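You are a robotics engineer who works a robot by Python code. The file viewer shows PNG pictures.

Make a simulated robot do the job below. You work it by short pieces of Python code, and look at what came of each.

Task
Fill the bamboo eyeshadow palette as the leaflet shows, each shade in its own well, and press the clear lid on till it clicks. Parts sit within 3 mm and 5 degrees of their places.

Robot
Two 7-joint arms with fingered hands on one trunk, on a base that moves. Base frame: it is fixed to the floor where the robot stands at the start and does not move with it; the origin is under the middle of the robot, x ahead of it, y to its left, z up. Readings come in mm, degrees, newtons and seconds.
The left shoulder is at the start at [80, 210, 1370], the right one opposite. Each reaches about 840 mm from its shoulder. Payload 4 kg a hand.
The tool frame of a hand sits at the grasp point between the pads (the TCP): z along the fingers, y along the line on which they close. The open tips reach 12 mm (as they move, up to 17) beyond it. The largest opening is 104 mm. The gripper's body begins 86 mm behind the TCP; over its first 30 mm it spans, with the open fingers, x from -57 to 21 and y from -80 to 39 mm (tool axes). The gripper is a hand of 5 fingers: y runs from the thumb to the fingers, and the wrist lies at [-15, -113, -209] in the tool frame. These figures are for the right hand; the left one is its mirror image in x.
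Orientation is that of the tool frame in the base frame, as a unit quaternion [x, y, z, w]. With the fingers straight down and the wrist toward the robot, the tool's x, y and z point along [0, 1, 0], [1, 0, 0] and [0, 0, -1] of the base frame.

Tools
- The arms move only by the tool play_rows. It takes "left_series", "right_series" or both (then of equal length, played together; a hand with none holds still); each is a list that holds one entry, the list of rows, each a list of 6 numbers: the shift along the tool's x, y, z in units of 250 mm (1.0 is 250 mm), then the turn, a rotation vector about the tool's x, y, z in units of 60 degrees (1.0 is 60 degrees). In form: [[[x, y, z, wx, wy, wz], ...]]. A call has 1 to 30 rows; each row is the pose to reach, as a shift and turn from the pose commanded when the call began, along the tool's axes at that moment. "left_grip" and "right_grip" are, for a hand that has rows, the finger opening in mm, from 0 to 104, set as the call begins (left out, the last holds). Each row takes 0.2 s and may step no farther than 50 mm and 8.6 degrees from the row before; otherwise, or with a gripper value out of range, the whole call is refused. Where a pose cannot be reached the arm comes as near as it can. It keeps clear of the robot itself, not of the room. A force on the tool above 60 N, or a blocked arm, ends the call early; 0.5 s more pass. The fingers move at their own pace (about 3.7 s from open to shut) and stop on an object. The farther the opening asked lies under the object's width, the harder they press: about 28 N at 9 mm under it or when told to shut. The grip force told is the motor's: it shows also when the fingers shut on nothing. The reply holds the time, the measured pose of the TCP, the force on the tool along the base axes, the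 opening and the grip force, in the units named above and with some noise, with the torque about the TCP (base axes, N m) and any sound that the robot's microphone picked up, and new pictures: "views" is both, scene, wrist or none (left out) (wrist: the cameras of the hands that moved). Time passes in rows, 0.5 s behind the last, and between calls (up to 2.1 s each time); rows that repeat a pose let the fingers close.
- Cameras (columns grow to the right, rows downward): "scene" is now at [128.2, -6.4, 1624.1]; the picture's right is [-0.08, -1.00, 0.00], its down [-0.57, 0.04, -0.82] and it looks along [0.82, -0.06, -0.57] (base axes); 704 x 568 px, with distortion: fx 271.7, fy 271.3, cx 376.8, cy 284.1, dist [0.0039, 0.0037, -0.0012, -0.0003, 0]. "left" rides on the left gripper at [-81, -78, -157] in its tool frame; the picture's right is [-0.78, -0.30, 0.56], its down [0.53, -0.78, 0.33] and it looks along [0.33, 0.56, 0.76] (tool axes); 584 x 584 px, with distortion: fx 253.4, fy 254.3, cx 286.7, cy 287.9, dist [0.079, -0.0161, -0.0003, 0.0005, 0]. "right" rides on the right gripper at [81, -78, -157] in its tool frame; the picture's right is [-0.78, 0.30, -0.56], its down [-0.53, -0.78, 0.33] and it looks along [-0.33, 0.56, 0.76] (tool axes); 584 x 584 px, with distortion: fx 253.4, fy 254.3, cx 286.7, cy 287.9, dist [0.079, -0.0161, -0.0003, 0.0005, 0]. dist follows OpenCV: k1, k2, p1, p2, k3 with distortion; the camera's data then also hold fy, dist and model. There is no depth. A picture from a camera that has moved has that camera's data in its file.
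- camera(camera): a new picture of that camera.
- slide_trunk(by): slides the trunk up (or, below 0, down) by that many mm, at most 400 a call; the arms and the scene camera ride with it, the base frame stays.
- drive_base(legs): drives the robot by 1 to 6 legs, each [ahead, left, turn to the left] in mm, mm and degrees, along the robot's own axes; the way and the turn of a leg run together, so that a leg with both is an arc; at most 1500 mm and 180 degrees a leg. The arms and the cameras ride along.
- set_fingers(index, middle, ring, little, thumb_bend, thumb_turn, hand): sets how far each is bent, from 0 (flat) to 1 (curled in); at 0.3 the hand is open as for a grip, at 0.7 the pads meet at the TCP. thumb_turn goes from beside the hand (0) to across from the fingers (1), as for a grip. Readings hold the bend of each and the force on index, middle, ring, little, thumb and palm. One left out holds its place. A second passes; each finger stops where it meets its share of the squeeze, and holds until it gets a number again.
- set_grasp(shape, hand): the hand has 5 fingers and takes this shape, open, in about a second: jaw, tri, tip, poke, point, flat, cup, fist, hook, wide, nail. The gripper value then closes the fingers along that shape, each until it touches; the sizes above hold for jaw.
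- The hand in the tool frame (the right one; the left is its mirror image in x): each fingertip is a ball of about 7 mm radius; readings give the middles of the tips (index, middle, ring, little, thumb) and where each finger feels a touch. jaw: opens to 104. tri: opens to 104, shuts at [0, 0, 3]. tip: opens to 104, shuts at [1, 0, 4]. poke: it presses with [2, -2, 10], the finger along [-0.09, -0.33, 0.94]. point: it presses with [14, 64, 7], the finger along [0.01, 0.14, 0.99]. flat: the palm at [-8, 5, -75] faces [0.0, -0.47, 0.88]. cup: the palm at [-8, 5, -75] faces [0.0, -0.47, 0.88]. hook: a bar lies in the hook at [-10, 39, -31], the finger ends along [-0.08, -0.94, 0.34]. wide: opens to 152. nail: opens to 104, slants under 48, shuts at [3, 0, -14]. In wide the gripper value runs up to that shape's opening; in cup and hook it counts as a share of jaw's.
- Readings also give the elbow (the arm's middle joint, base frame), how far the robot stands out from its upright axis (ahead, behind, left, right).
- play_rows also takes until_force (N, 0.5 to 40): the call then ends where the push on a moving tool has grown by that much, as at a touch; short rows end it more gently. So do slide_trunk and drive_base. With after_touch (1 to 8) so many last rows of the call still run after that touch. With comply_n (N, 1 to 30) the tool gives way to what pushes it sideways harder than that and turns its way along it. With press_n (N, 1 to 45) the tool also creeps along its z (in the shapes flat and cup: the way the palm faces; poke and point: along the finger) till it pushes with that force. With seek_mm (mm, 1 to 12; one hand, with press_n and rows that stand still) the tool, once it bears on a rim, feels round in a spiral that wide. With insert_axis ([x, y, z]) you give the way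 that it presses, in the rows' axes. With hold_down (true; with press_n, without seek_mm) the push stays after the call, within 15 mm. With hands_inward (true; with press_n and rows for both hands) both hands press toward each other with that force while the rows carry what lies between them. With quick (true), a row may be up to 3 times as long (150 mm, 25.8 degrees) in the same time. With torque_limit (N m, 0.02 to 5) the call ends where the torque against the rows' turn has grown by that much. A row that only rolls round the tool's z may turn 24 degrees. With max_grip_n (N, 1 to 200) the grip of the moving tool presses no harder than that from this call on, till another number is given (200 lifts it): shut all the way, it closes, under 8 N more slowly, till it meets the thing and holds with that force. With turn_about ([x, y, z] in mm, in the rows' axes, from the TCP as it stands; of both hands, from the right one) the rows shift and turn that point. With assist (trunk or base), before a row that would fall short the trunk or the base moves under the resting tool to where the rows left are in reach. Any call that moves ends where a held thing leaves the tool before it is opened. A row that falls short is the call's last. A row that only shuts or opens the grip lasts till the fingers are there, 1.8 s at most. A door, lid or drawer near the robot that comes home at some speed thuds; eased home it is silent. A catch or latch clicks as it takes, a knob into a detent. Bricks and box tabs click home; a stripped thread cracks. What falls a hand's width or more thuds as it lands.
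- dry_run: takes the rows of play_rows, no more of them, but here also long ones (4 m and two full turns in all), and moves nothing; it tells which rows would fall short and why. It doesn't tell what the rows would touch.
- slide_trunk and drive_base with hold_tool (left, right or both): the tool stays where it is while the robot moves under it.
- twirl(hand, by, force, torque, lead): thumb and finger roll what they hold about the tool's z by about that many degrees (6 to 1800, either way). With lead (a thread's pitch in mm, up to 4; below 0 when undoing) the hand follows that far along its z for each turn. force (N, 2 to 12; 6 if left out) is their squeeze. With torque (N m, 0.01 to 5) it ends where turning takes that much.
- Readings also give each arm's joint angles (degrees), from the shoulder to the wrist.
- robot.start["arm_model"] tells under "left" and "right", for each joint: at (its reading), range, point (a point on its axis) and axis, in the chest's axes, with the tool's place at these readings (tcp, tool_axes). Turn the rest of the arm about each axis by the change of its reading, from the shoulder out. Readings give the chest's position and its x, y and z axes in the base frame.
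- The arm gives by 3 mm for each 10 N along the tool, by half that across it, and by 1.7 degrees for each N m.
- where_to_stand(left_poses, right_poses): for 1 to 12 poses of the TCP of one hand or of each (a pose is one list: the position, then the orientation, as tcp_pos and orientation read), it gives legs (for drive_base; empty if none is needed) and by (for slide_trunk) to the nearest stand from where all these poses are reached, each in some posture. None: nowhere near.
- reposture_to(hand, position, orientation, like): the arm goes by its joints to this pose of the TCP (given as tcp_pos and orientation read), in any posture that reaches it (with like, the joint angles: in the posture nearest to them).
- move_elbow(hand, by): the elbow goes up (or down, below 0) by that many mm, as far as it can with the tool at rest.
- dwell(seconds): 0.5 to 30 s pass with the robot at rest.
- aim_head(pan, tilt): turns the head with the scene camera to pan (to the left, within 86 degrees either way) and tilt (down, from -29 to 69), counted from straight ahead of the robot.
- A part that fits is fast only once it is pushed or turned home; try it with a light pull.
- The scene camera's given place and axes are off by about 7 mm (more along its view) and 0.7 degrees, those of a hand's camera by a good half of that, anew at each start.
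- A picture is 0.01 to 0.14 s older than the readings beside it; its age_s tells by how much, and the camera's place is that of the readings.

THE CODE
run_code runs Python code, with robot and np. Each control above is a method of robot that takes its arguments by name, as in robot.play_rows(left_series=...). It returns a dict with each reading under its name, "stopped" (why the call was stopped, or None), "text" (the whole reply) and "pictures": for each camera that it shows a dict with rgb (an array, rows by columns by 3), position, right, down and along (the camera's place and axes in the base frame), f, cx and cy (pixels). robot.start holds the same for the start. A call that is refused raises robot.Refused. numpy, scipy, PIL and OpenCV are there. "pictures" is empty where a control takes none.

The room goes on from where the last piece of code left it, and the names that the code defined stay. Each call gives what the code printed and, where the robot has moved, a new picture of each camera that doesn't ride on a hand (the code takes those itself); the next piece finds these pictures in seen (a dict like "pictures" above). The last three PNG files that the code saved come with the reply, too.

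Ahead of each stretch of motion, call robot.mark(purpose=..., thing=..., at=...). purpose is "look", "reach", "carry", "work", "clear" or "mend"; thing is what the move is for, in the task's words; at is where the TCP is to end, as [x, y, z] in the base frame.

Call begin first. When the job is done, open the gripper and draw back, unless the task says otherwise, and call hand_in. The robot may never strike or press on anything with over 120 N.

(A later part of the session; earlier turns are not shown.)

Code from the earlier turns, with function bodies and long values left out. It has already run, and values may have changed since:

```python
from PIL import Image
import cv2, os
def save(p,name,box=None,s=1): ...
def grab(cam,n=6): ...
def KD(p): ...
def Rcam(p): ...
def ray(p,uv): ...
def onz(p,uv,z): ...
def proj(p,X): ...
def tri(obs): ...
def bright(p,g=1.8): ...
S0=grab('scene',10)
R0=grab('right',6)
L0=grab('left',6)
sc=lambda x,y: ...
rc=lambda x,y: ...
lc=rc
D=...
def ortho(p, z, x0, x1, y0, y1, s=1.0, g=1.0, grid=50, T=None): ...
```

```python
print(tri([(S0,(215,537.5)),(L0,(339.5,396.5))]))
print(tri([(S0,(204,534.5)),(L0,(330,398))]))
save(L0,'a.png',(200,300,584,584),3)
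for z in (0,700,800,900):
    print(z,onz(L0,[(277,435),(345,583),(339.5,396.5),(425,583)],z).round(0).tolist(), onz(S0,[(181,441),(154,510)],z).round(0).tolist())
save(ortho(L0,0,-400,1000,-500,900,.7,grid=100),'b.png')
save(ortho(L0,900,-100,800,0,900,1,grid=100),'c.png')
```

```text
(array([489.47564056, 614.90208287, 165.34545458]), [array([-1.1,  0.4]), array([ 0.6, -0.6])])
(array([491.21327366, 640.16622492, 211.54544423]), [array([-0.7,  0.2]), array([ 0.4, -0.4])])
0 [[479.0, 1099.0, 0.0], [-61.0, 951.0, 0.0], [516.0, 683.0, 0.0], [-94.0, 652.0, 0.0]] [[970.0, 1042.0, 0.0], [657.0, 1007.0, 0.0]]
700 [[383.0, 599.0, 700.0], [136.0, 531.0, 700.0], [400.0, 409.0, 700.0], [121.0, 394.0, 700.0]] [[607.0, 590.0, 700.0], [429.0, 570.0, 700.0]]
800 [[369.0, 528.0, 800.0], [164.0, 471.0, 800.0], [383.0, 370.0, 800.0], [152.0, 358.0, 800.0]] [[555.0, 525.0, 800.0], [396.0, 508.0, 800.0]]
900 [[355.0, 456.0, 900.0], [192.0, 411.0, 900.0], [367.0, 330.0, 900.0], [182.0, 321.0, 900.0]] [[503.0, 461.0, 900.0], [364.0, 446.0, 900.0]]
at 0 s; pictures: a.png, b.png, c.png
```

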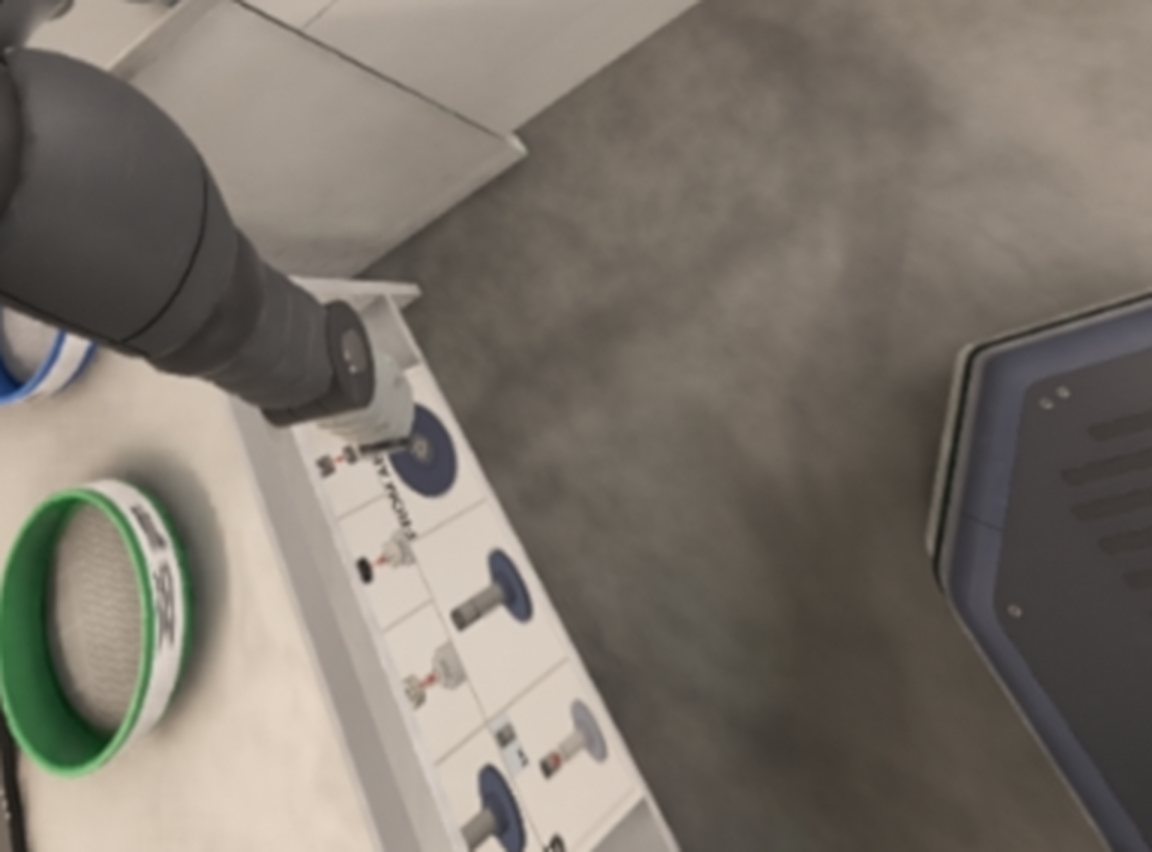

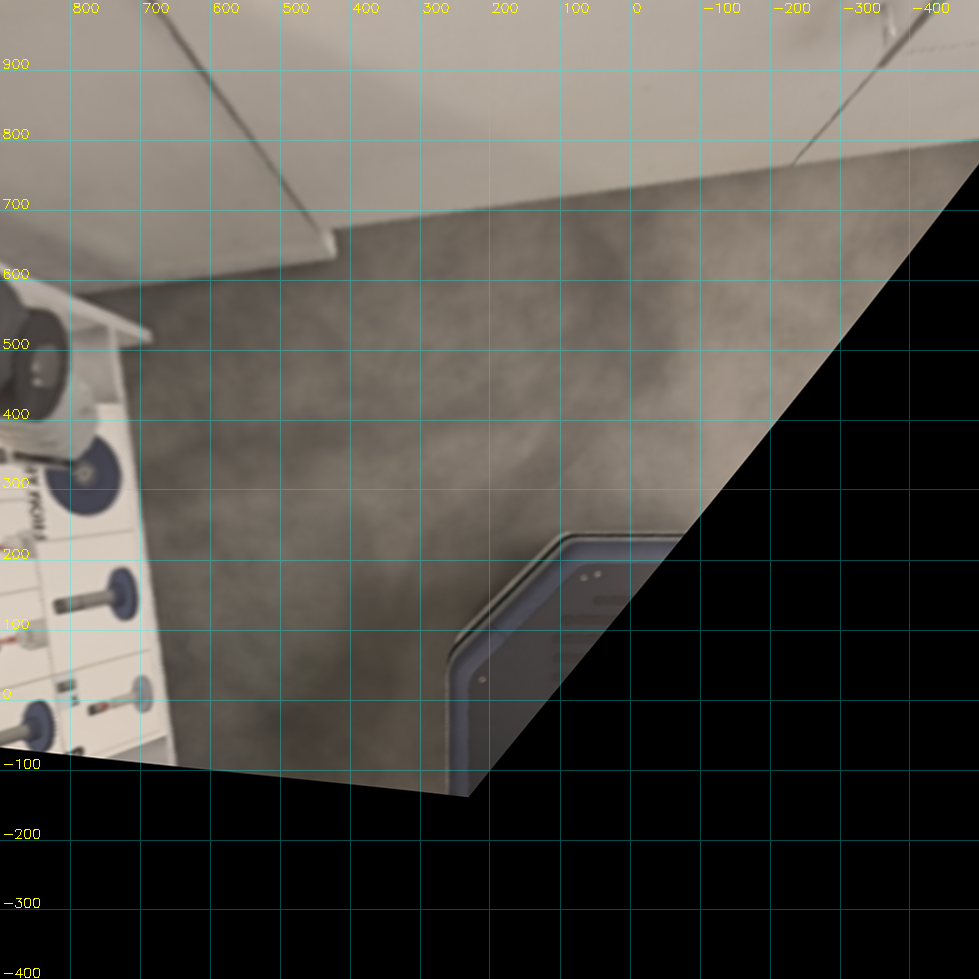

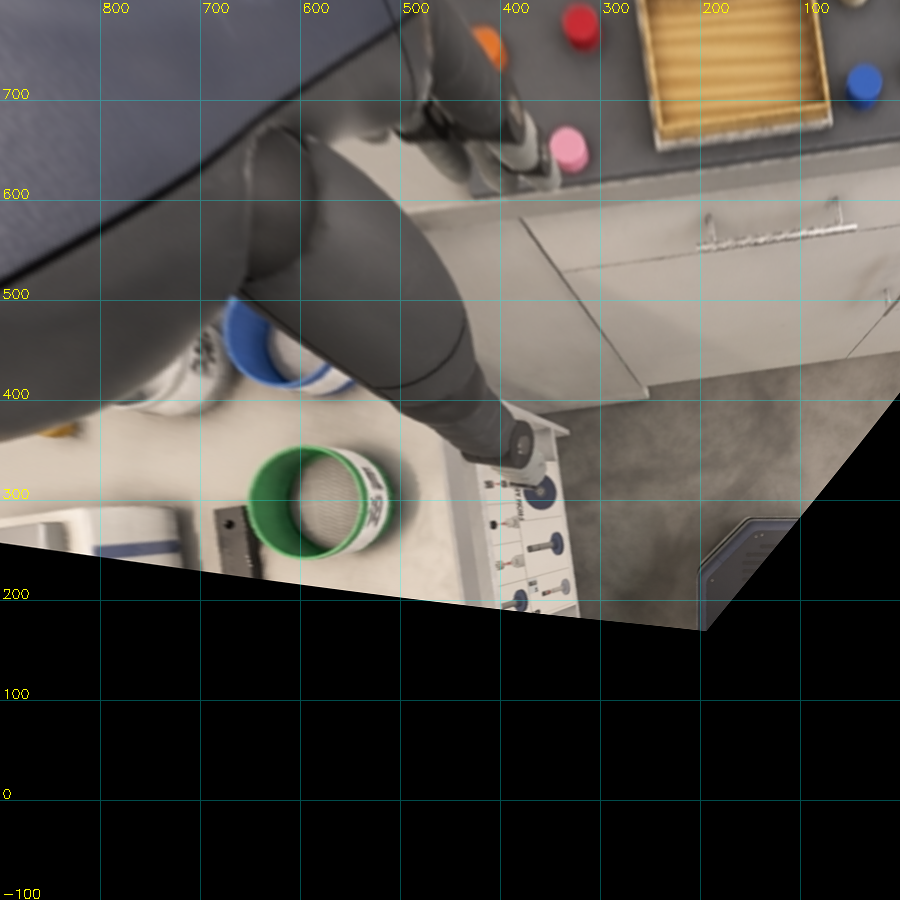

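```python
from scipy.spatial.transform import Rotation as Rot, Slerp
from scipy.optimize import least_squares
AM=robot.start['arm_model']
def fk(hand,q,all_=False):
    m=AM[hand];R=np.eye(3);t=np.zeros(3);pts=[]
    for i in range(7):
        a=np.array(m['axis'][i]);p=np.array(m['point'][i])
        pts.append(R@p+t)
        Ri=cv2.Rodrigues(a/np.linalg.norm(a)*np.radians(q[i]-m['at'][i]))[0]
        t=R@(p-Ri@p)+t;R=R@Ri
    P=R@np.array(m['tcp'])+t;Q=R@np.array(m['tool_axes']).T
    return (P,Q,pts) if all_ else (P,Q)
R_DOWN=np.array([[0,1,0],[1,0,0],[0,0,-1.]]).T
def Rz(d): return Rot.from_euler('z',d,degrees=True).as_matrix()
def Rdown(yaw): return Rz(yaw)@R_DOWN
def ik(hand,P,Q,q0=None,w=.02):
    m=AM[hand];lo,hi=np.array(m['range']).T
    q0=np.clip(np.array(m['at'] if q0 is None else q0,float),lo+3,hi-3)
    def f(q):
        p,R=fk(hand,q);return np.r_[p-P,Rot.from_matrix(R@Q.T).as_rotvec()*300,w*(q-q0)]
    s=least_squares(f,q0,bounds=(lo+2,hi-2));return s.x,np.linalg.norm(s.fun[:6])
for y0 in (-90,-45):
    q=None
    for t in np.r_[[-1,-.5],np.linspace(0,1,7)]:
        tt=max(t,0)
        P=np.array([445+149*(1-tt),-165*(1-tt),930-1370]);yaw=y0+180*t if t>=0 else y0*(1+t)
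        q,e=ik('right',P,Rdown(yaw),q);print(round(yaw),q.round(0),round(e,2),fk('right',q,1)[2][3].round(0))
```

```text
0 [-17.  26.  20.  71.  -8. -58.  -2.] 0.01 [ 184. -170. -278.]
-45 [-25.  33.  18.  60. -41. -72.  59.] 0.01 [ 208. -143. -262.]
-90 [-22.  54.  18.  26. -50. -89. 108.] 0.02 [ 288. -119. -193.]
-60 [-28.  35.  12.  57. -43. -83.  79.] 0.01 [ 213. -135. -257.]
-30 [-28.  22.   8.  75. -32. -73.  52.] 0.01 [ 160. -165. -285.]
0 [-24.  14.   6.  84. -13. -63.  20.] 0.01 [ 126. -187. -295.]
30 [-19.  12.   5.  87.  10. -63. -18.] 0.01 [ 119. -195. -297.]
60 [-15.  16.   4.  82.  27. -74. -50.] 0.01 [ 138. -193. -294.]
90 [-14.  23.   0.  73.  36. -87. -75.] 0.0 [ 173. -186. -284.]
0 [-17.  26.  20.  71.  -8. -58.  -2.] 0.01 [ 184. -170. -278.]
-22 [-23.  28.  20.  68. -27. -62.  31.] 0.01 [ 187. -156. -274.]
-45 [-26.  33.  20.  60. -42. -71.  59.] 0.01 [ 207. -138. -261.]
-15 [-25.  22.  17.  75. -22. -63.  27.] 0.01 [ 163. -165. -284.]
15 [-20.  18.  14.  80.   2. -61. -11.] 0.01 [ 145. -181. -291.]
45 [-15.  19.  13.  78.  21. -70. -45.] 0.01 [ 155. -185. -289.]
75 [-12.  25.   9.  71.  31. -84. -72.] 0.0 [ 183. -184. -280.]
105 [-12.  32.   4.  60.  35. -96. -93.] 0.0 [ 218. -179. -263.]
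135 [ -16.   40.   -3.   48.   36. -104. -113.] 0.0 [ 250. -164. -241.]
at 0 s; pictures: none, as the robot has not moved
```

```python
robot.mark(purpose='reach',thing='eyeshadow palette parts',at=[862,130,1136])
r=robot.drive_base(legs=[[300,78,8.5]]);print(r['text'])
S1=grab('scene',10);R1=grab('right',6);L1=grab('left',6)
save(bright(R1),'a.png',None,2);save(L1,'b.png',None,2)
```

```text
time: 2.2
left_tcp_pos: [639.4, 409.0, 1132.4]
left_orientation: [0.657, 0.754, -0.002, 0.0]
left_contact_force: [-0.2, -1.0, -1.1]
left_moment: [-0.04, 0.02, -0.03]
left_width: 103.6
left_finger_force: 0.0
left_shape: jaw
left_bend: [0.3, 0.3, 0.3, 0.3, 0.3, 0.97]
left_finger forces: [0.1, 0.1, 0.0, 0.0, 0.1, 0.0]
left_fingertips: [[-5.9, 58.1, 2.7], [10.8, 58.9, 4.8], [26.8, 59.2, -0.3], [43.6, 56.8, -19.1], [0.1, -58.6, 2.1]]
left_joint angles: [23.1, 15.0, -4.2, 134.6, 13.4, -113.3, -9.4]
left_elbow: [394.7, 350.5, 1073.9]
right_tcp_pos: [868.0, 122.6, 1136.3]
right_orientation: [0.657, 0.754, -0.003, 0.0]
right_contact_force: [1.2, -0.1, -0.1]
right_moment: [0.0, 0.01, -0.07]
right_width: 103.8
right_finger_force: 0.0
right_shape: jaw
right_bend: [0.3, 0.3, 0.3, 0.3, 0.3, 0.97]
right_finger forces: [0.1, 0.1, 0.0, 0.0, 0.0, 0.0]
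right_fingertips: [[5.6, 57.9, 2.3], [-10.8, 58.8, 4.1], [-28.1, 58.9, -0.1], [-43.4, 56.5, -18.8], [1.1, -59.0, 2.8]]
right_joint angles: [-29.7, 42.3, 12.8, 90.4, -19.1, -95.0, 9.3]
right_elbow: [551.2, 20.3, 1135.6]
trunk travel left (down, up): [-745.0, 95.0]
robot x, y, heading: [297.4, 99.0, 7.9]
stands out: [645.0, 270.0, 323.0, 296.0]
chest position: [303.5, 101.5, 1370.7]
chest axes: [[0.9906, 0.1364, -0.0058], [-0.1364, 0.9907, -0.0019], [0.0055, 0.0027, 1.0]]
head pan, tilt: [-4.5, 34.9]
at 2 s; pictures: scene, a.png, b.png
```

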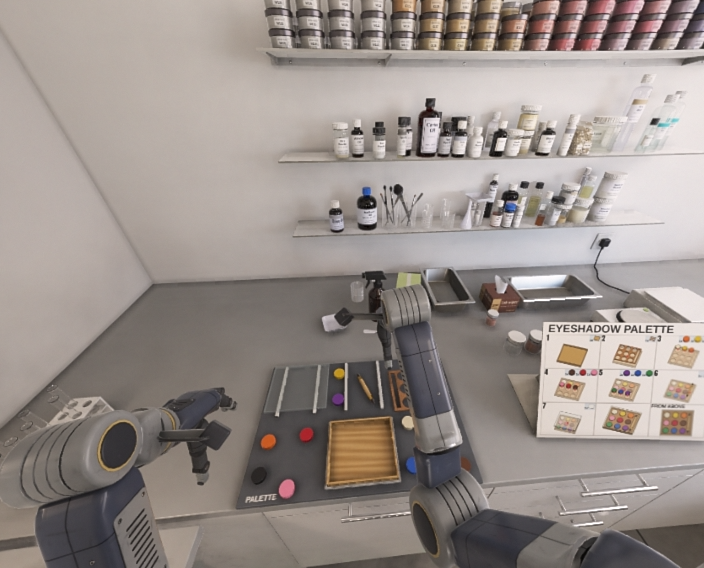

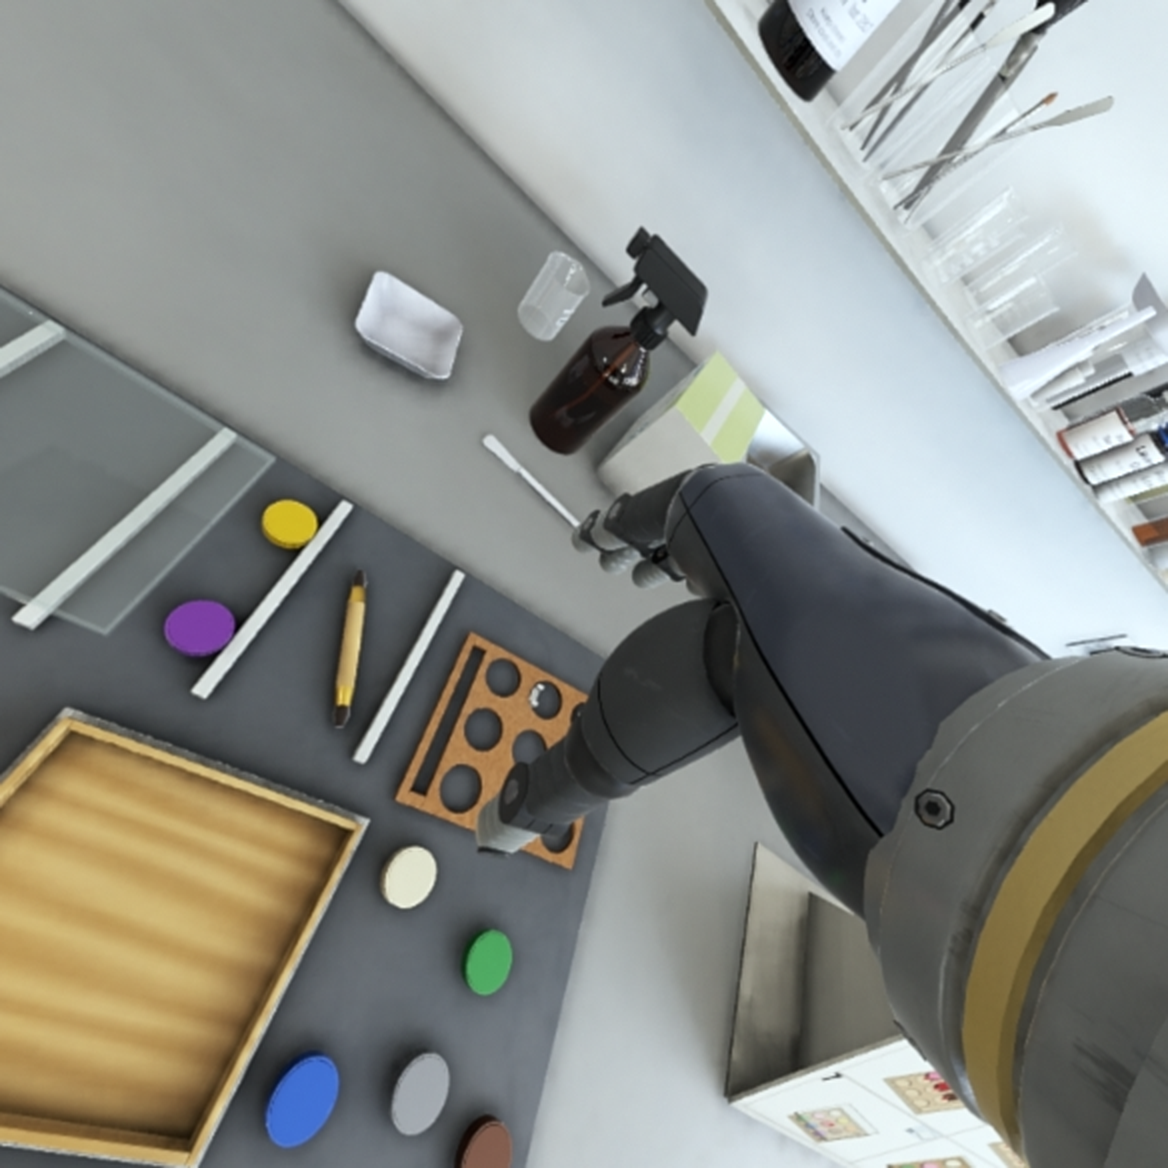

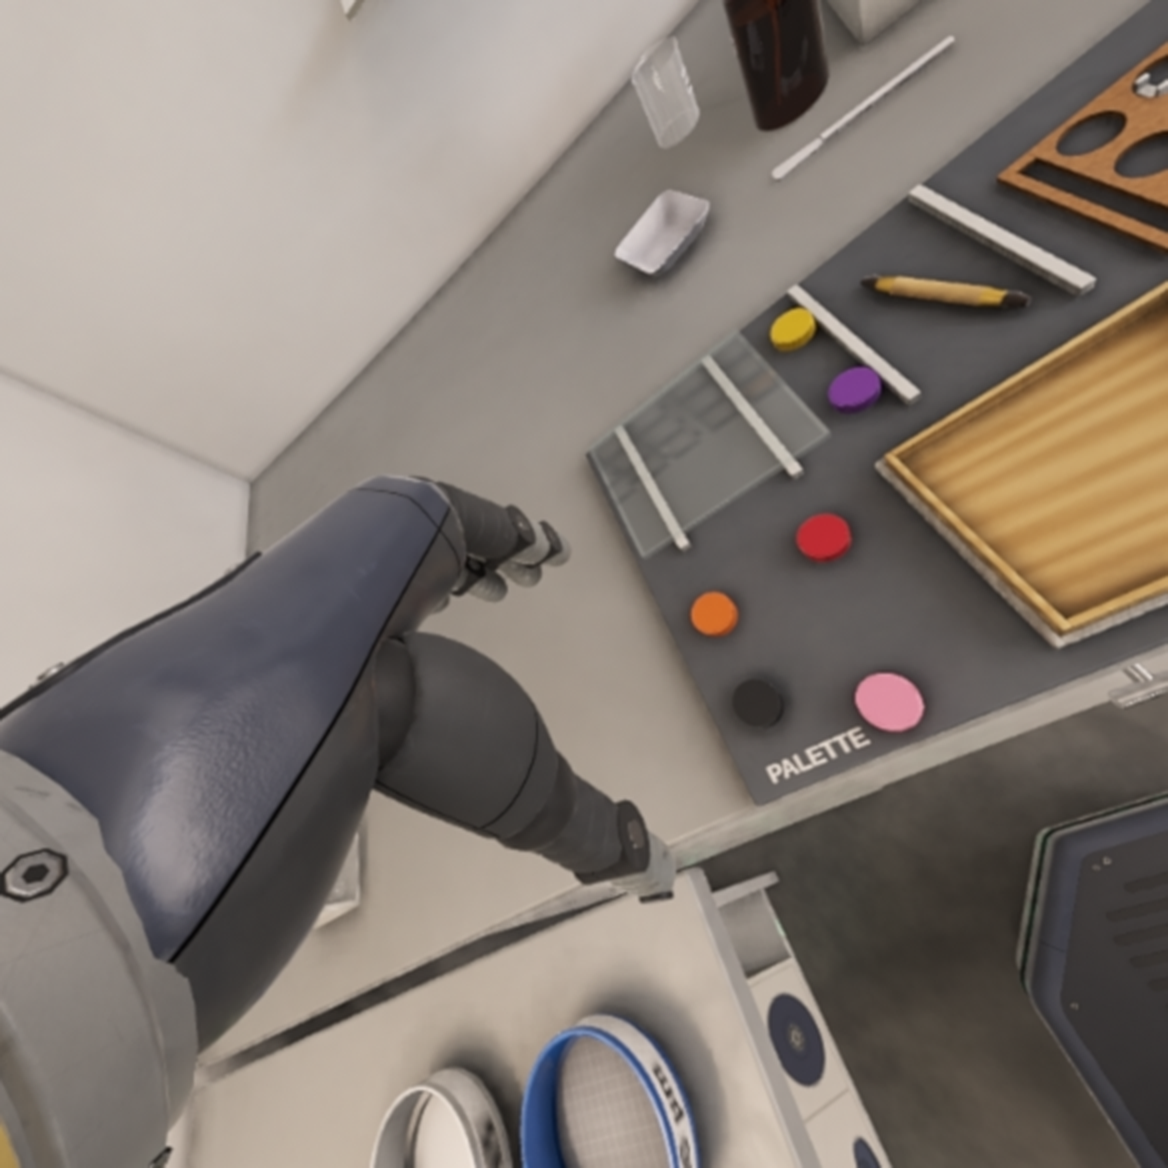

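```python
save(S1,'a.png',(530,315,704,445),7)
a=Image.fromarray(bright(R1)).crop((240,320,300,380)).resize((720,720),Image.LANCZOS)
b=Image.fromarray(L1['rgb']).crop((524,10,584,70)).resize((720,720),Image.LANCZOS)
save(np.hstack([np.array(a),np.array(b)]),'b.png')
save(ortho(R1,920,620,1020,-130,450,2.2,g=1.8),'c.png')
```

```text
at 2 s; pictures: a.png, b.png, c.png
```

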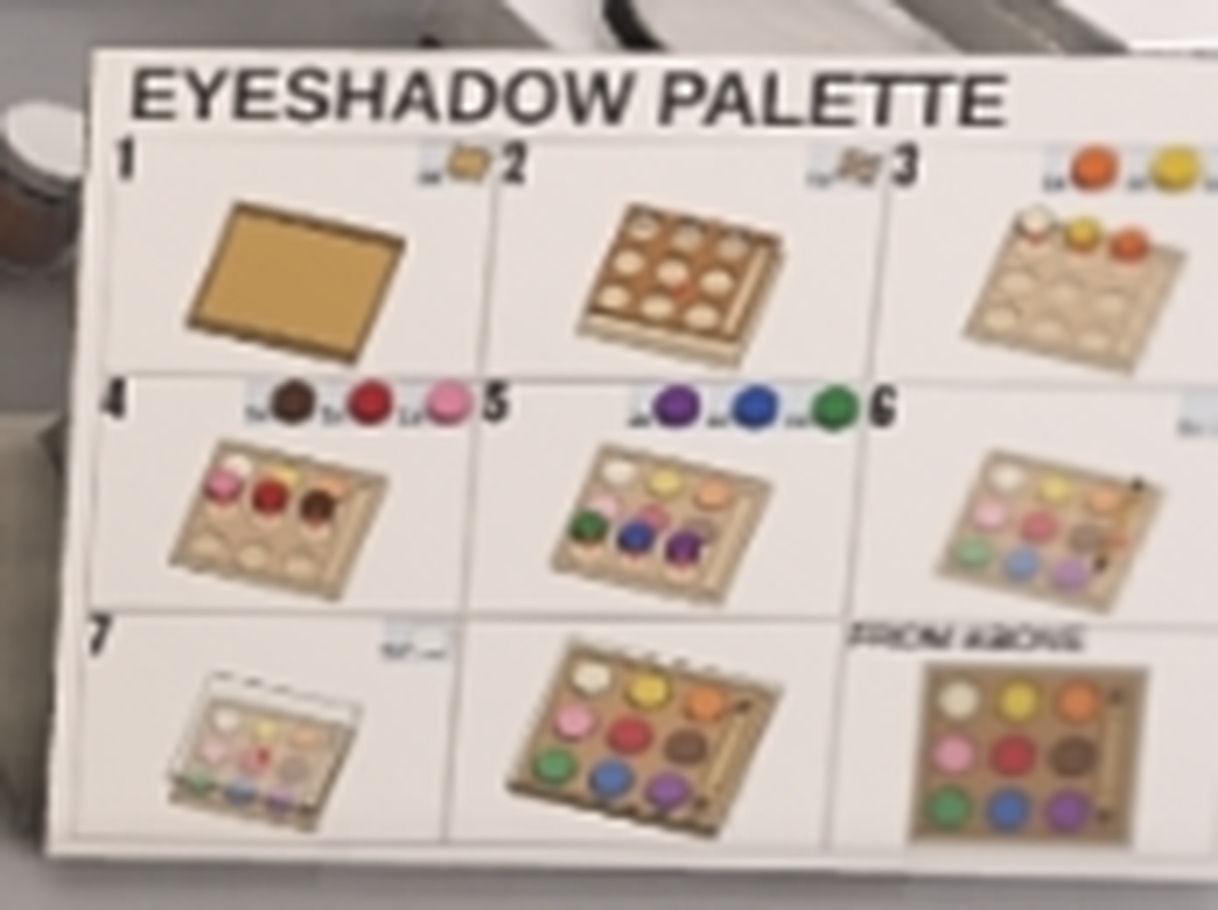

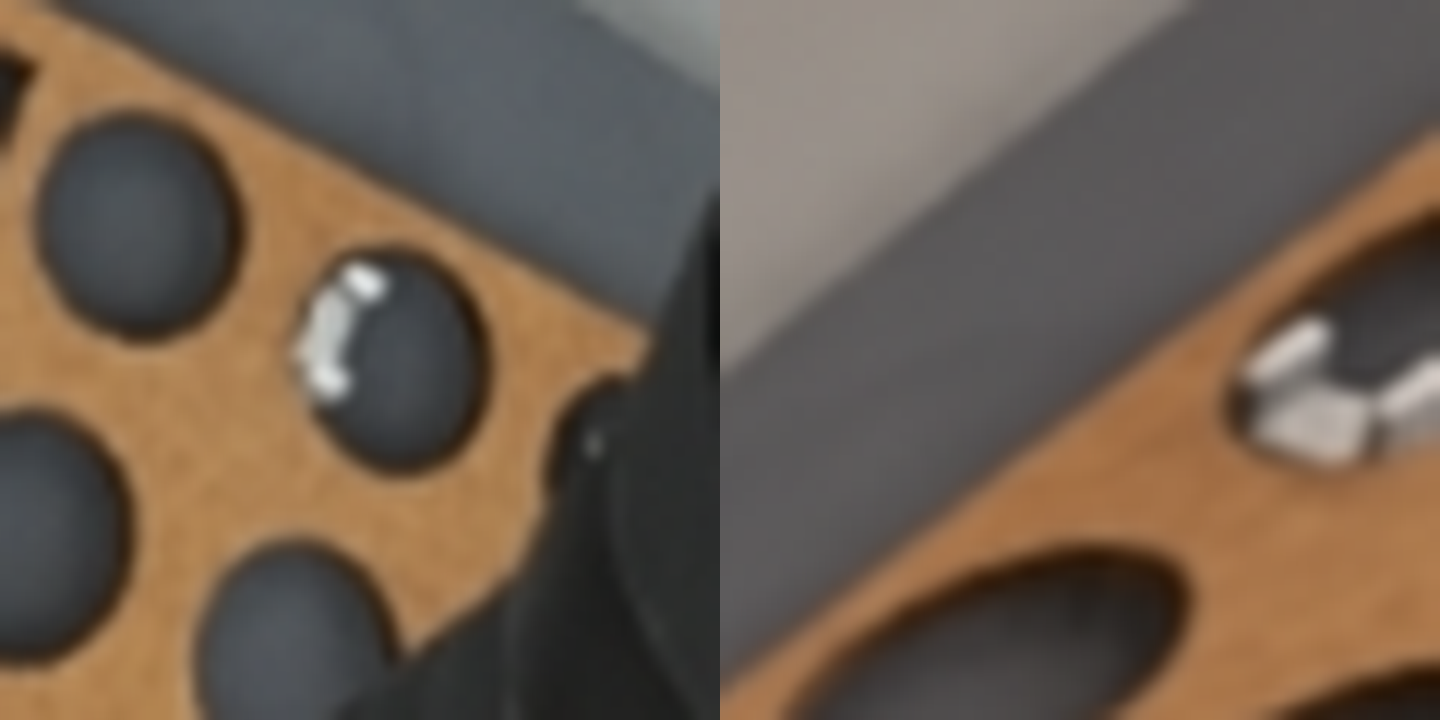

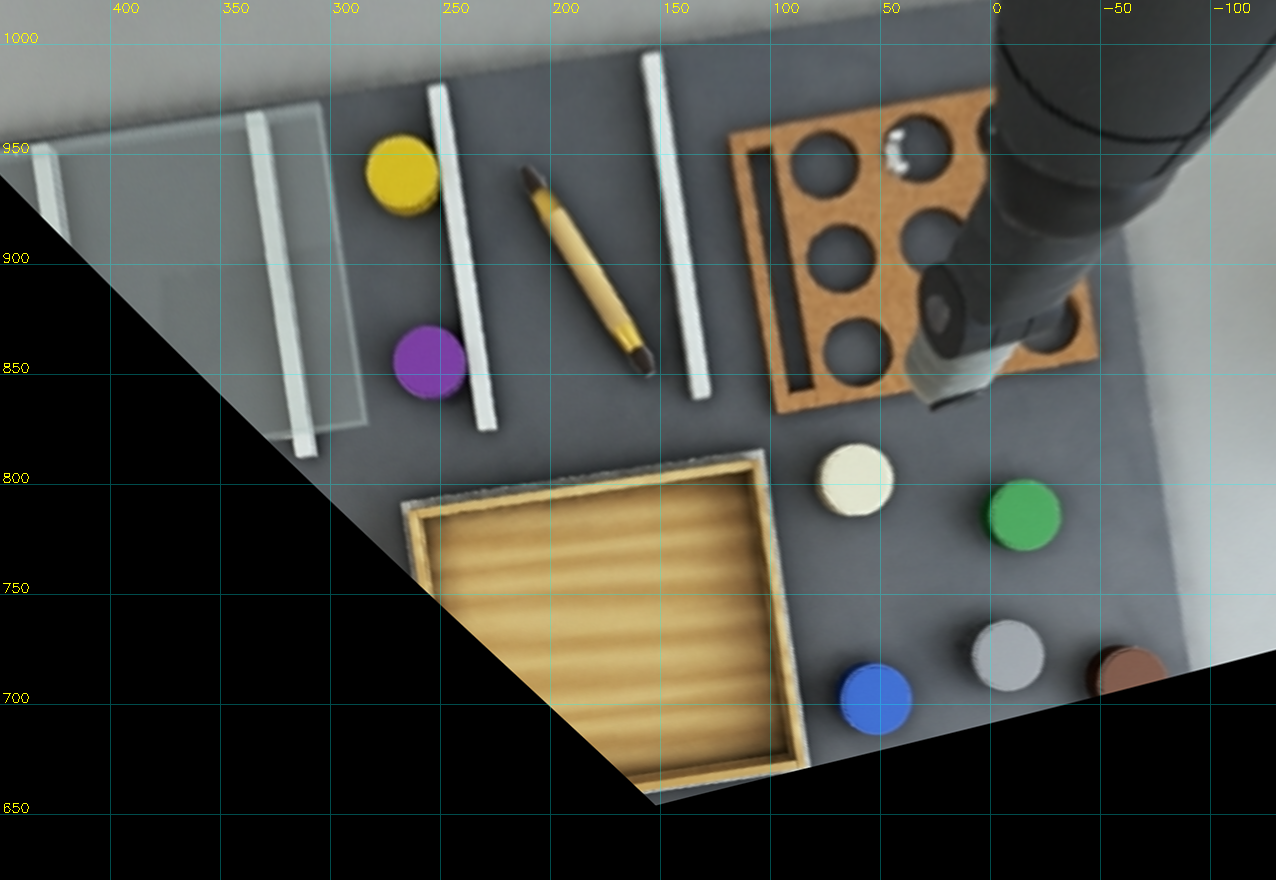

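```python
from scipy.ndimage import map_coordinates, gaussian_filter1d
ps=[robot.camera(camera='right') for _ in range(4)]
for q in ps: print(q['pictures']['right']['position'],q['pictures']['right']['along'],q.get('right_tcp_pos'),q.get('right_orientation'))
print(ps[0].keys())
def grab(cam,n=5):
    rs=[robot.camera(camera=cam) for _ in range(n)];ps=[r['pictures'][cam] for r in rs]
    p=dict(ps[-1]); p['rgbf']=np.mean([q['rgb'].astype(np.float32) for q in ps],0);p['rgb']=np.clip(p['rgbf']+.5,0,255).astype(np.uint8)
    for k in ('position','right','down','along'): p[k]=np.mean([q[k] for q in ps],0)
    p['cam']=cam;p['r']={k:v for k,v in rs[-1].items() if k!='pictures'}
    return p
for p,c in ((S0,'scene'),(S1,'scene'),(R0,'right'),(R1,'right'),(L0,'left'),(L1,'left')): p['cam']=c
save(ortho(L1,920,590,1020,0,500,2.4),'a.png')
save(ortho(R0,920,590,1020,-130,400,2.4,g=1.8),'b.png')
save(ortho(S1,920,590,1020,-130,500,2),'c.png')
```

```text
[ 779.3  192.4 1295.1] [ 0.593  -0.2586 -0.7626] None None
[ 779.3  192.4 1295.1] [ 0.593  -0.2586 -0.7626] None None
[ 779.3  192.4 1295.1] [ 0.593  -0.2586 -0.7626] None None
[ 779.3  192.4 1295.1] [ 0.593  -0.2586 -0.7626] None None
dict_keys(['stopped', 'text', 'taken', 'pictures'])
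at 2 s; pictures: a.png, b.png, c.png
```

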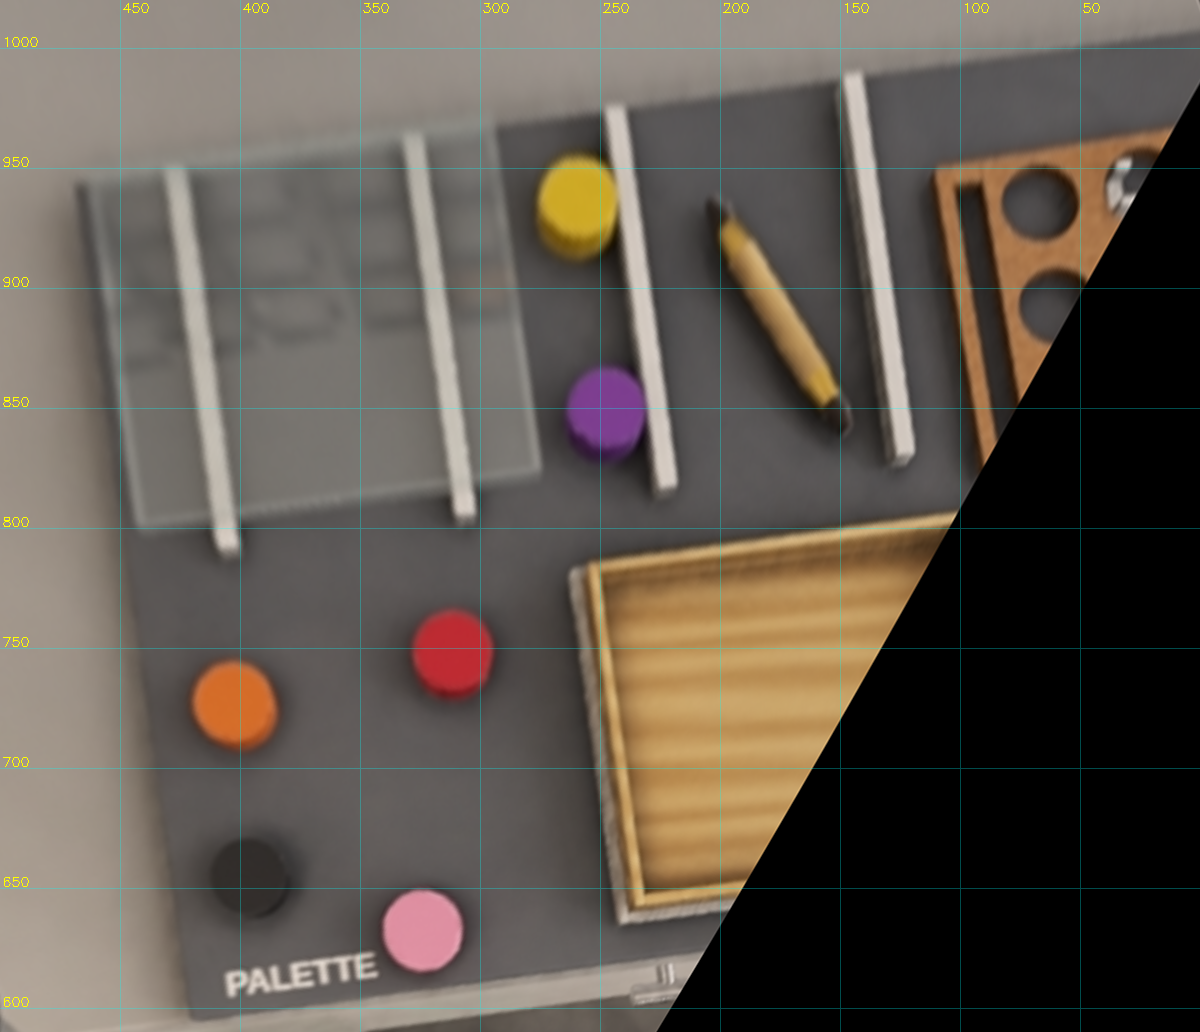

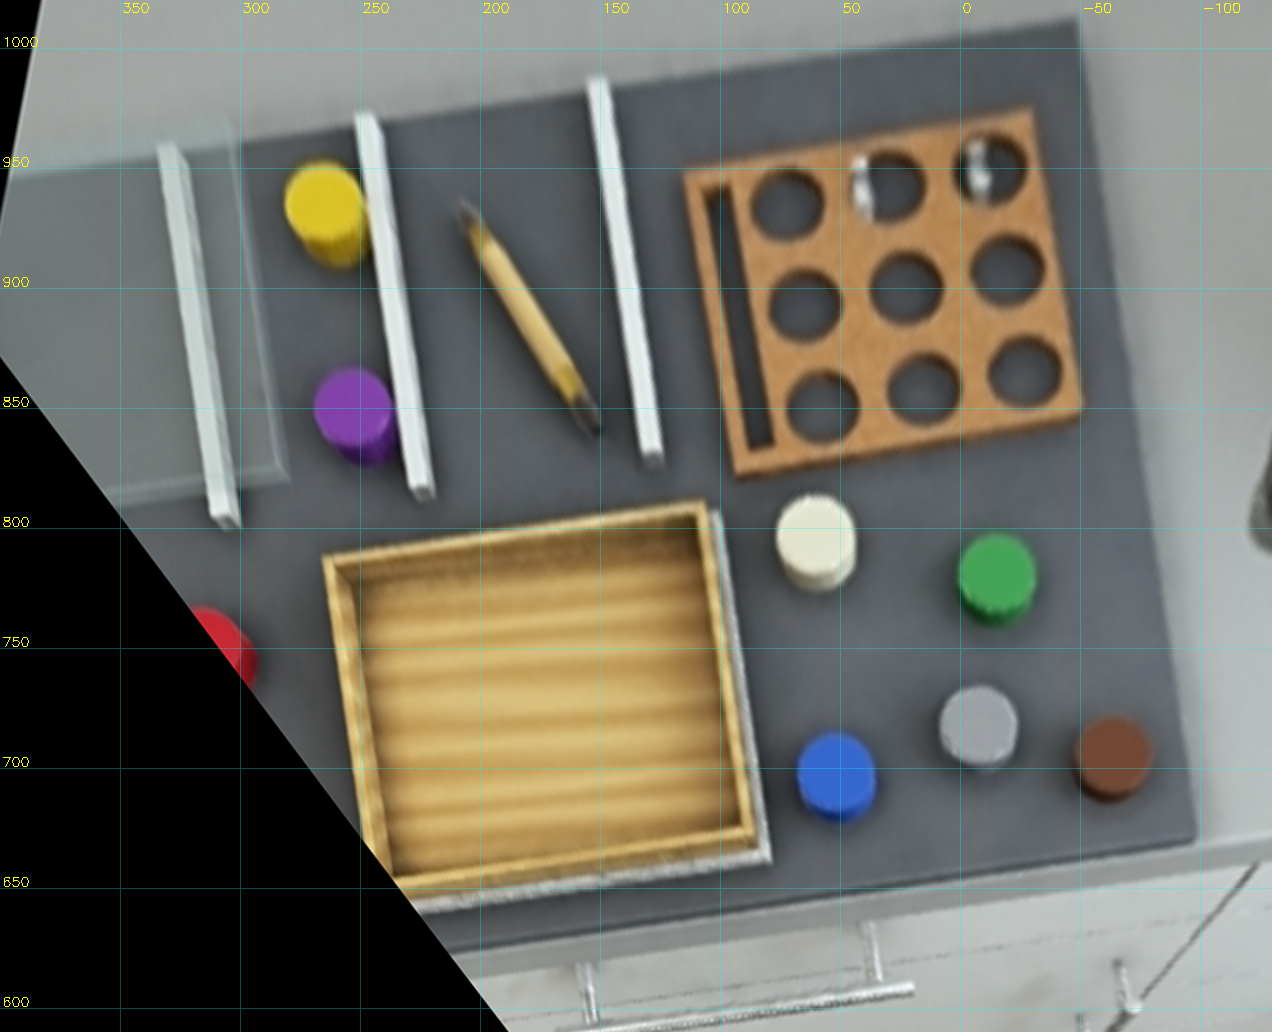

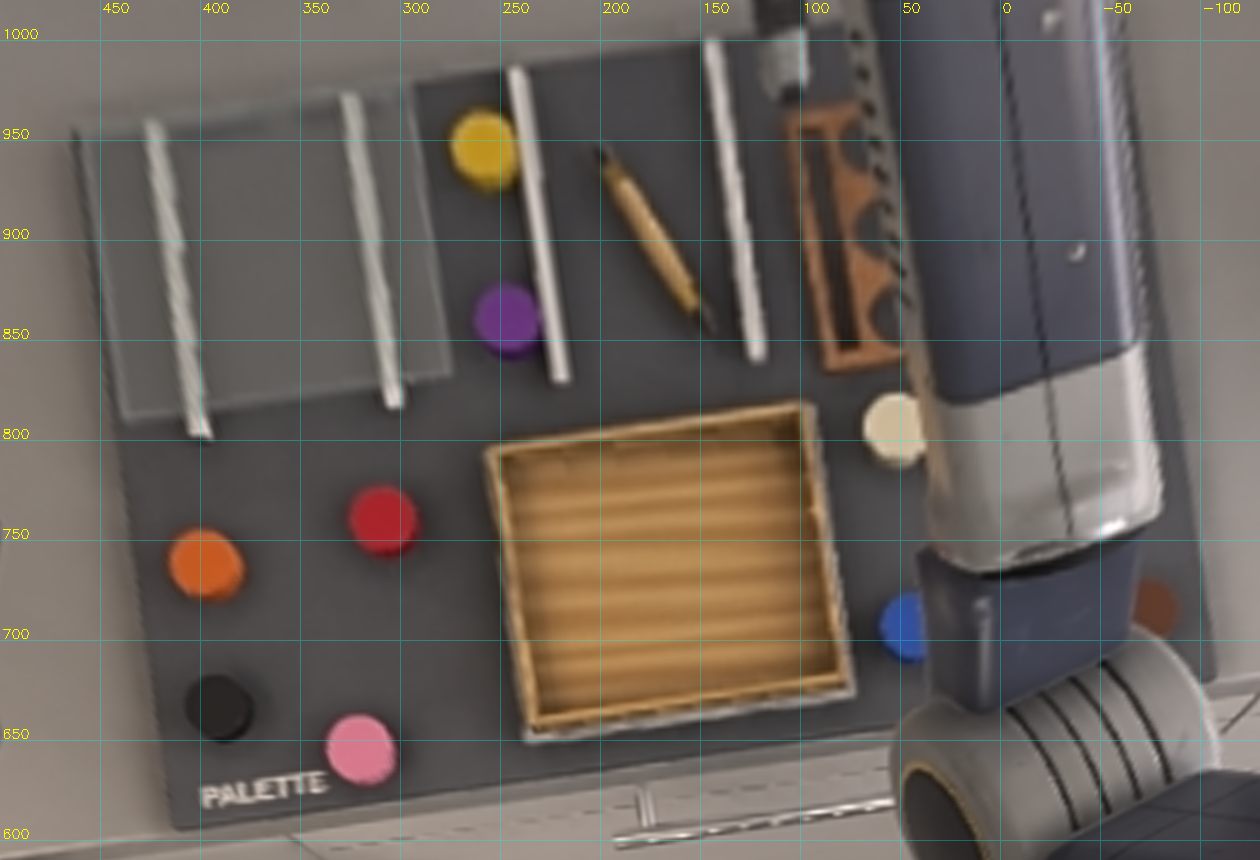

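```python
VIEWS={'S0':S0,'R0':R0,'L0':L0,'S1':S1,'R1':R1,'L1':L1}
def o2p(p,x1,y1,s,pts,z=920): return {k:proj(p,[x1-(v[1]+.5)/s,y1-(v[0]+.5)/s,z])[0] for k,v in pts.items()}
PT={}
PT['L1']=o2p(L1,1020,500,2.4,dict(yellow=(578,197),purple=(607,408),red=(453,650),orange=(233,702),pink=(423,929),black=(248,878),ins_fl=(936,169),w00=(1040,203),t_fl=(588,563),t_nl=(634,904),lid_nr=(541,468),lid_nl=(138,524)))
PT['R0']=o2p(R0,1020,400,2.4,dict(yellow=(324,203),purple=(353,408),cream=(816,536),green=(997,574),blue=(836,774),grey=(979,725),brown=(1114,755),ins_fl=(684,170),ins_nl=(736,474),ins_fr=(1032,108),ins_nr=(1083,412),w00=(788,204),w11=(906,287),w22=(1025,371),t_fl=(323,556),t_fr=(705,500),t_nr=(754,835)))
PT['S1']=o2p(S1,1020,500,2,dict(yellow=(484,145),purple=(507,318),red=(383,519),orange=(203,563),pink=(359,748),black=(218,707),cream=(897,427),ins_fl=(785,110),ins_nl=(826,371),t_fl=(486,448),t_fr=(811,403),t_nl=(528,727),t_nr=(850,682),lid_nr=(451,374),lid_nl=(121,420)))
PT['R1']=o2p(R1,1020,450,2.2,dict(yellow=(402,171),purple=(430,361),cream=(858,480),green=(1026,515),blue=(877,699),grey=(1010,655),ins_fl=(729,134),ins_nl=(778,412),ins_nr=(1099,357),w00=(826,164),t_fl=(409,510),t_fr=(759,458),t_nr=(805,766),lid_nr=(367,424)))
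PT['L0']=o2p(L0,1050,520,1.8,dict(yellow=(468,192),purple=(490,351),red=(373,533),pink=(351,744),cream=(846,454),green=(985,485),blue=(860,636),grey=(970,601),brown=(1072,626),ins_fl=(742,177),ins_nl=(780,409),ins_fr=(1008,133),ins_nr=(1046,367),w00=(821,204),w11=(912,269),w22=(1003,334),t_fl=(470,458),t_fr=(767,419),t_nl=(506,716),t_nr=(800,678)))
CAL={c:np.zeros(6) for c in ('scene','left','right')}
def corr(p,cal=None,extra=None):
    c=(cal or CAL)[p['cam']];q=dict(p);R=Rcam(p)
    pos=p['position']+R@c[:3];R2=R@cv2.Rodrigues(np.radians(c[3:6]))[0]
    if extra is not None:
        pos=pos+extra[:3];R2=cv2.Rodrigues(np.radians(extra[3:6]))[0]@R2
    q['position']=pos;q['right'],q['down'],q['along']=R2.T
    return q
names=sorted({k for v in PT.values() for k in v})
X0=np.array([np.mean([onz(VIEWS[v],PT[v][n],928)[0] for v in PT if n in PT[v]],0) for n in names])
PANS=['cream','yellow','orange','pink','red','brown','green','blue','purple','grey','black']
def res(x):
    cal={c:x[6*i:6*i+6] for i,c in enumerate(('scene','left','right'))};X=dict(zip(names,x[18:].reshape(-1,3)));o=[]
    for v in PT:
        p=corr(VIEWS[v],cal);ks=list(PT[v]);o.append(((proj(p,[X[k] for k in ks])-np.array([PT[v][k] for k in ks]))/.3).ravel())
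    for c,s in (('scene',1),('left',.55),('right',.55)): o.append(cal[c]/(s*np.array([4,4,6,.4,.4,.4])))
    z=np.array([X[k][2] for k in PANS]);o.append((z-z.mean())/.1)
    return np.concatenate(o)
s=least_squares(res,np.r_[np.zeros(18),X0.ravel()],loss='soft_l1')
print(np.sqrt(np.mean(s.fun**2)));print(s.x[:18].reshape(3,6).round(2))
print(np.sqrt(np.diag(np.linalg.inv(s.jac.T@s.jac)))[:21].round(2))
CAL={c:s.x[6*i:6*i+6].copy() for i,c in enumerate(('scene','left','right'))}
XP=dict(zip(names,s.x[18:].reshape(-1,3)))
for k in names: print(k,XP[k].round(1))
```

```text
0.7990297602638059
[[-2.64  0.99 -3.88 -0.41 -0.21  0.29]
 [-1.64 -1.71 10.96 -0.34  0.13 -0.16]
 [ 0.61  5.1  -0.73  0.03 -0.03  0.46]]
[3.68 3.36 3.4  0.26 0.22 0.18 2.43 2.11 2.92 0.1  0.1  0.11 1.98 3.08
 2.8  0.08 0.14 0.08 2.68 2.31 2.64]
black [658.7 400.2 915.5]
blue [697.7  49.1 915.5]
brown [704.4 -67.7 915.5]
cream [798.1  57.2 915.5]
green [781.5 -19.4 915.5]
grey [717.6 -11.6 915.5]
ins_fl [960.5 113.8 908.7]
ins_fr [990.3 -36.1 906. ]
ins_nl [830.3  92.1 909.4]
ins_nr [854.8 -56.6 909.5]
lid_nl [796.2 442.  928.5]
lid_nr [824.4 280.9 920.8]
orange [731.2 406.9 915.5]
pink [637.9 328.  915.5]
purple [853.7 253.1 915.5]
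red [753.1 316.2 915.5]
t_fl [785.4 261.8 922.3]
t_fr [808.  102.9 921.4]
t_nl [647.4 242.2 921.9]
t_nr [668.8  83.5 921.2]
w00 [946.5  69.3 907.9]
w11 [909.5  18.7 909.1]
w22 [872.1 -31.8 910.1]
yellow [940.8 265.2 915.5]
at 2 s; pictures: none, as the robot has not moved
```

```python
def fitpts(sodo,sf):
    def res(x):
        cal={c:x[6*i:6*i+6] for i,c in enumerate(('scene','left','right'))};X=dict(zip(names,x[24:].reshape(-1,3)));o=[]
        for v in PT:
            p=corr(VIEWS[v],cal);k=1+x[21+('scene','left','right').index(p['cam'])]/100;p['f']=p['f']*k;p['fy']=p['fy']*k
            if v[1]=='0':
                M=Rz(x[20]);p['position']=M@p['position']+[x[18],x[19],0]
                for a in ('right','down','along'):p[a]=M@p[a]
            ks=list(PT[v]);o.append(((proj(p,[X[k] for k in ks])-np.array([PT[v][k] for k in ks]))/.3).ravel())
        for c,s in (('scene',1),('left',.55),('right',.55)): o.append(cal[c]/(s*np.array([4,4,6,.4,.4,.4])))
        z=np.array([X[k][2] for k in PANS]);o.append((z-z.mean())/.1)
        o.append(x[18:21]/(sodo*np.array([1,1,.1])));o.append(x[21:24]/sf)
        return np.concatenate(o)
    s=least_squares(res,np.r_[np.zeros(24),X0.ravel()],loss='soft_l1')
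    print('cost',s.cost);print(s.x[:24].reshape(4,6).round(2));X=dict(zip(names,s.x[24:].reshape(-1,3)));print({k:X[k].round(1).tolist() for k in ('red','w11','t_fl','t_nr')})
    return s
for a in ((.01,.01),(5,.01),(.01,1),(5,1)): s=fitpts(*a)
```

```text
cost 40.477192011097415
[[-2.64  0.99 -3.88 -0.41 -0.21  0.29]
 [-1.64 -1.71 10.95 -0.34  0.13 -0.16]
 [ 0.61  5.1  -0.73  0.03 -0.03  0.46]
 [ 0.   -0.   -0.   -0.    0.    0.  ]]
{'red': [753.1, 316.2, 915.5], 'w11': [909.5, 18.7, 909.1], 't_fl': [785.4, 261.8, 922.4], 't_nr': [668.8, 83.5, 921.2]}
cost 40.305685237432854
[[-2.200e+00  7.200e-01 -5.560e+00 -3.900e-01 -2.500e-01  2.300e-01]
 [-1.680e+00 -1.110e+00  1.082e+01 -3.900e-01  1.000e-01 -2.200e-01]
 [ 7.800e-01  4.840e+00 -4.000e-01  7.000e-02 -5.000e-02  3.900e-01]
 [-1.020e+00 -1.150e+00  1.000e-02 -0.000e+00  0.000e+00  0.000e+00]]
{'red': [753.3, 316.6, 913.8], 'w11': [910.8, 18.1, 907.3], 't_fl': [785.7, 262.0, 920.6], 't_nr': [669.0, 82.8, 919.5]}
cost 38.093410087914776
[[-2.83  1.39 -1.92 -0.31 -0.23  0.28]
 [-1.08 -1.89  9.06 -0.16  0.02 -0.2 ]
 [ 0.61  4.12 -1.87  0.15  0.    0.41]
 [-0.   -0.   -0.   -0.09  1.05  0.65]]
{'red': [755.0, 316.5, 915.3], 'w11': [912.3, 19.2, 908.4], 't_fl': [786.8, 262.2, 922.5], 't_nr': [670.6, 83.8, 921.3]}
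cost 37.687753051524666
[[-2.44  1.02 -3.88 -0.25 -0.22  0.25]
 [-1.3  -1.08  9.84 -0.16  0.01 -0.23]
 [ 0.89  3.33 -0.84  0.19  0.03  0.38]
 [-2.63 -0.91 -0.04 -0.22  1.11  0.77]]
{'red': [756.5, 317.4, 911.2], 'w11': [915.5, 17.4, 904.2], 't_fl': [788.6, 262.6, 918.6], 't_nr': [671.4, 82.7, 917.4]}
at 2 s; pictures: none, as the robot has not moved
```

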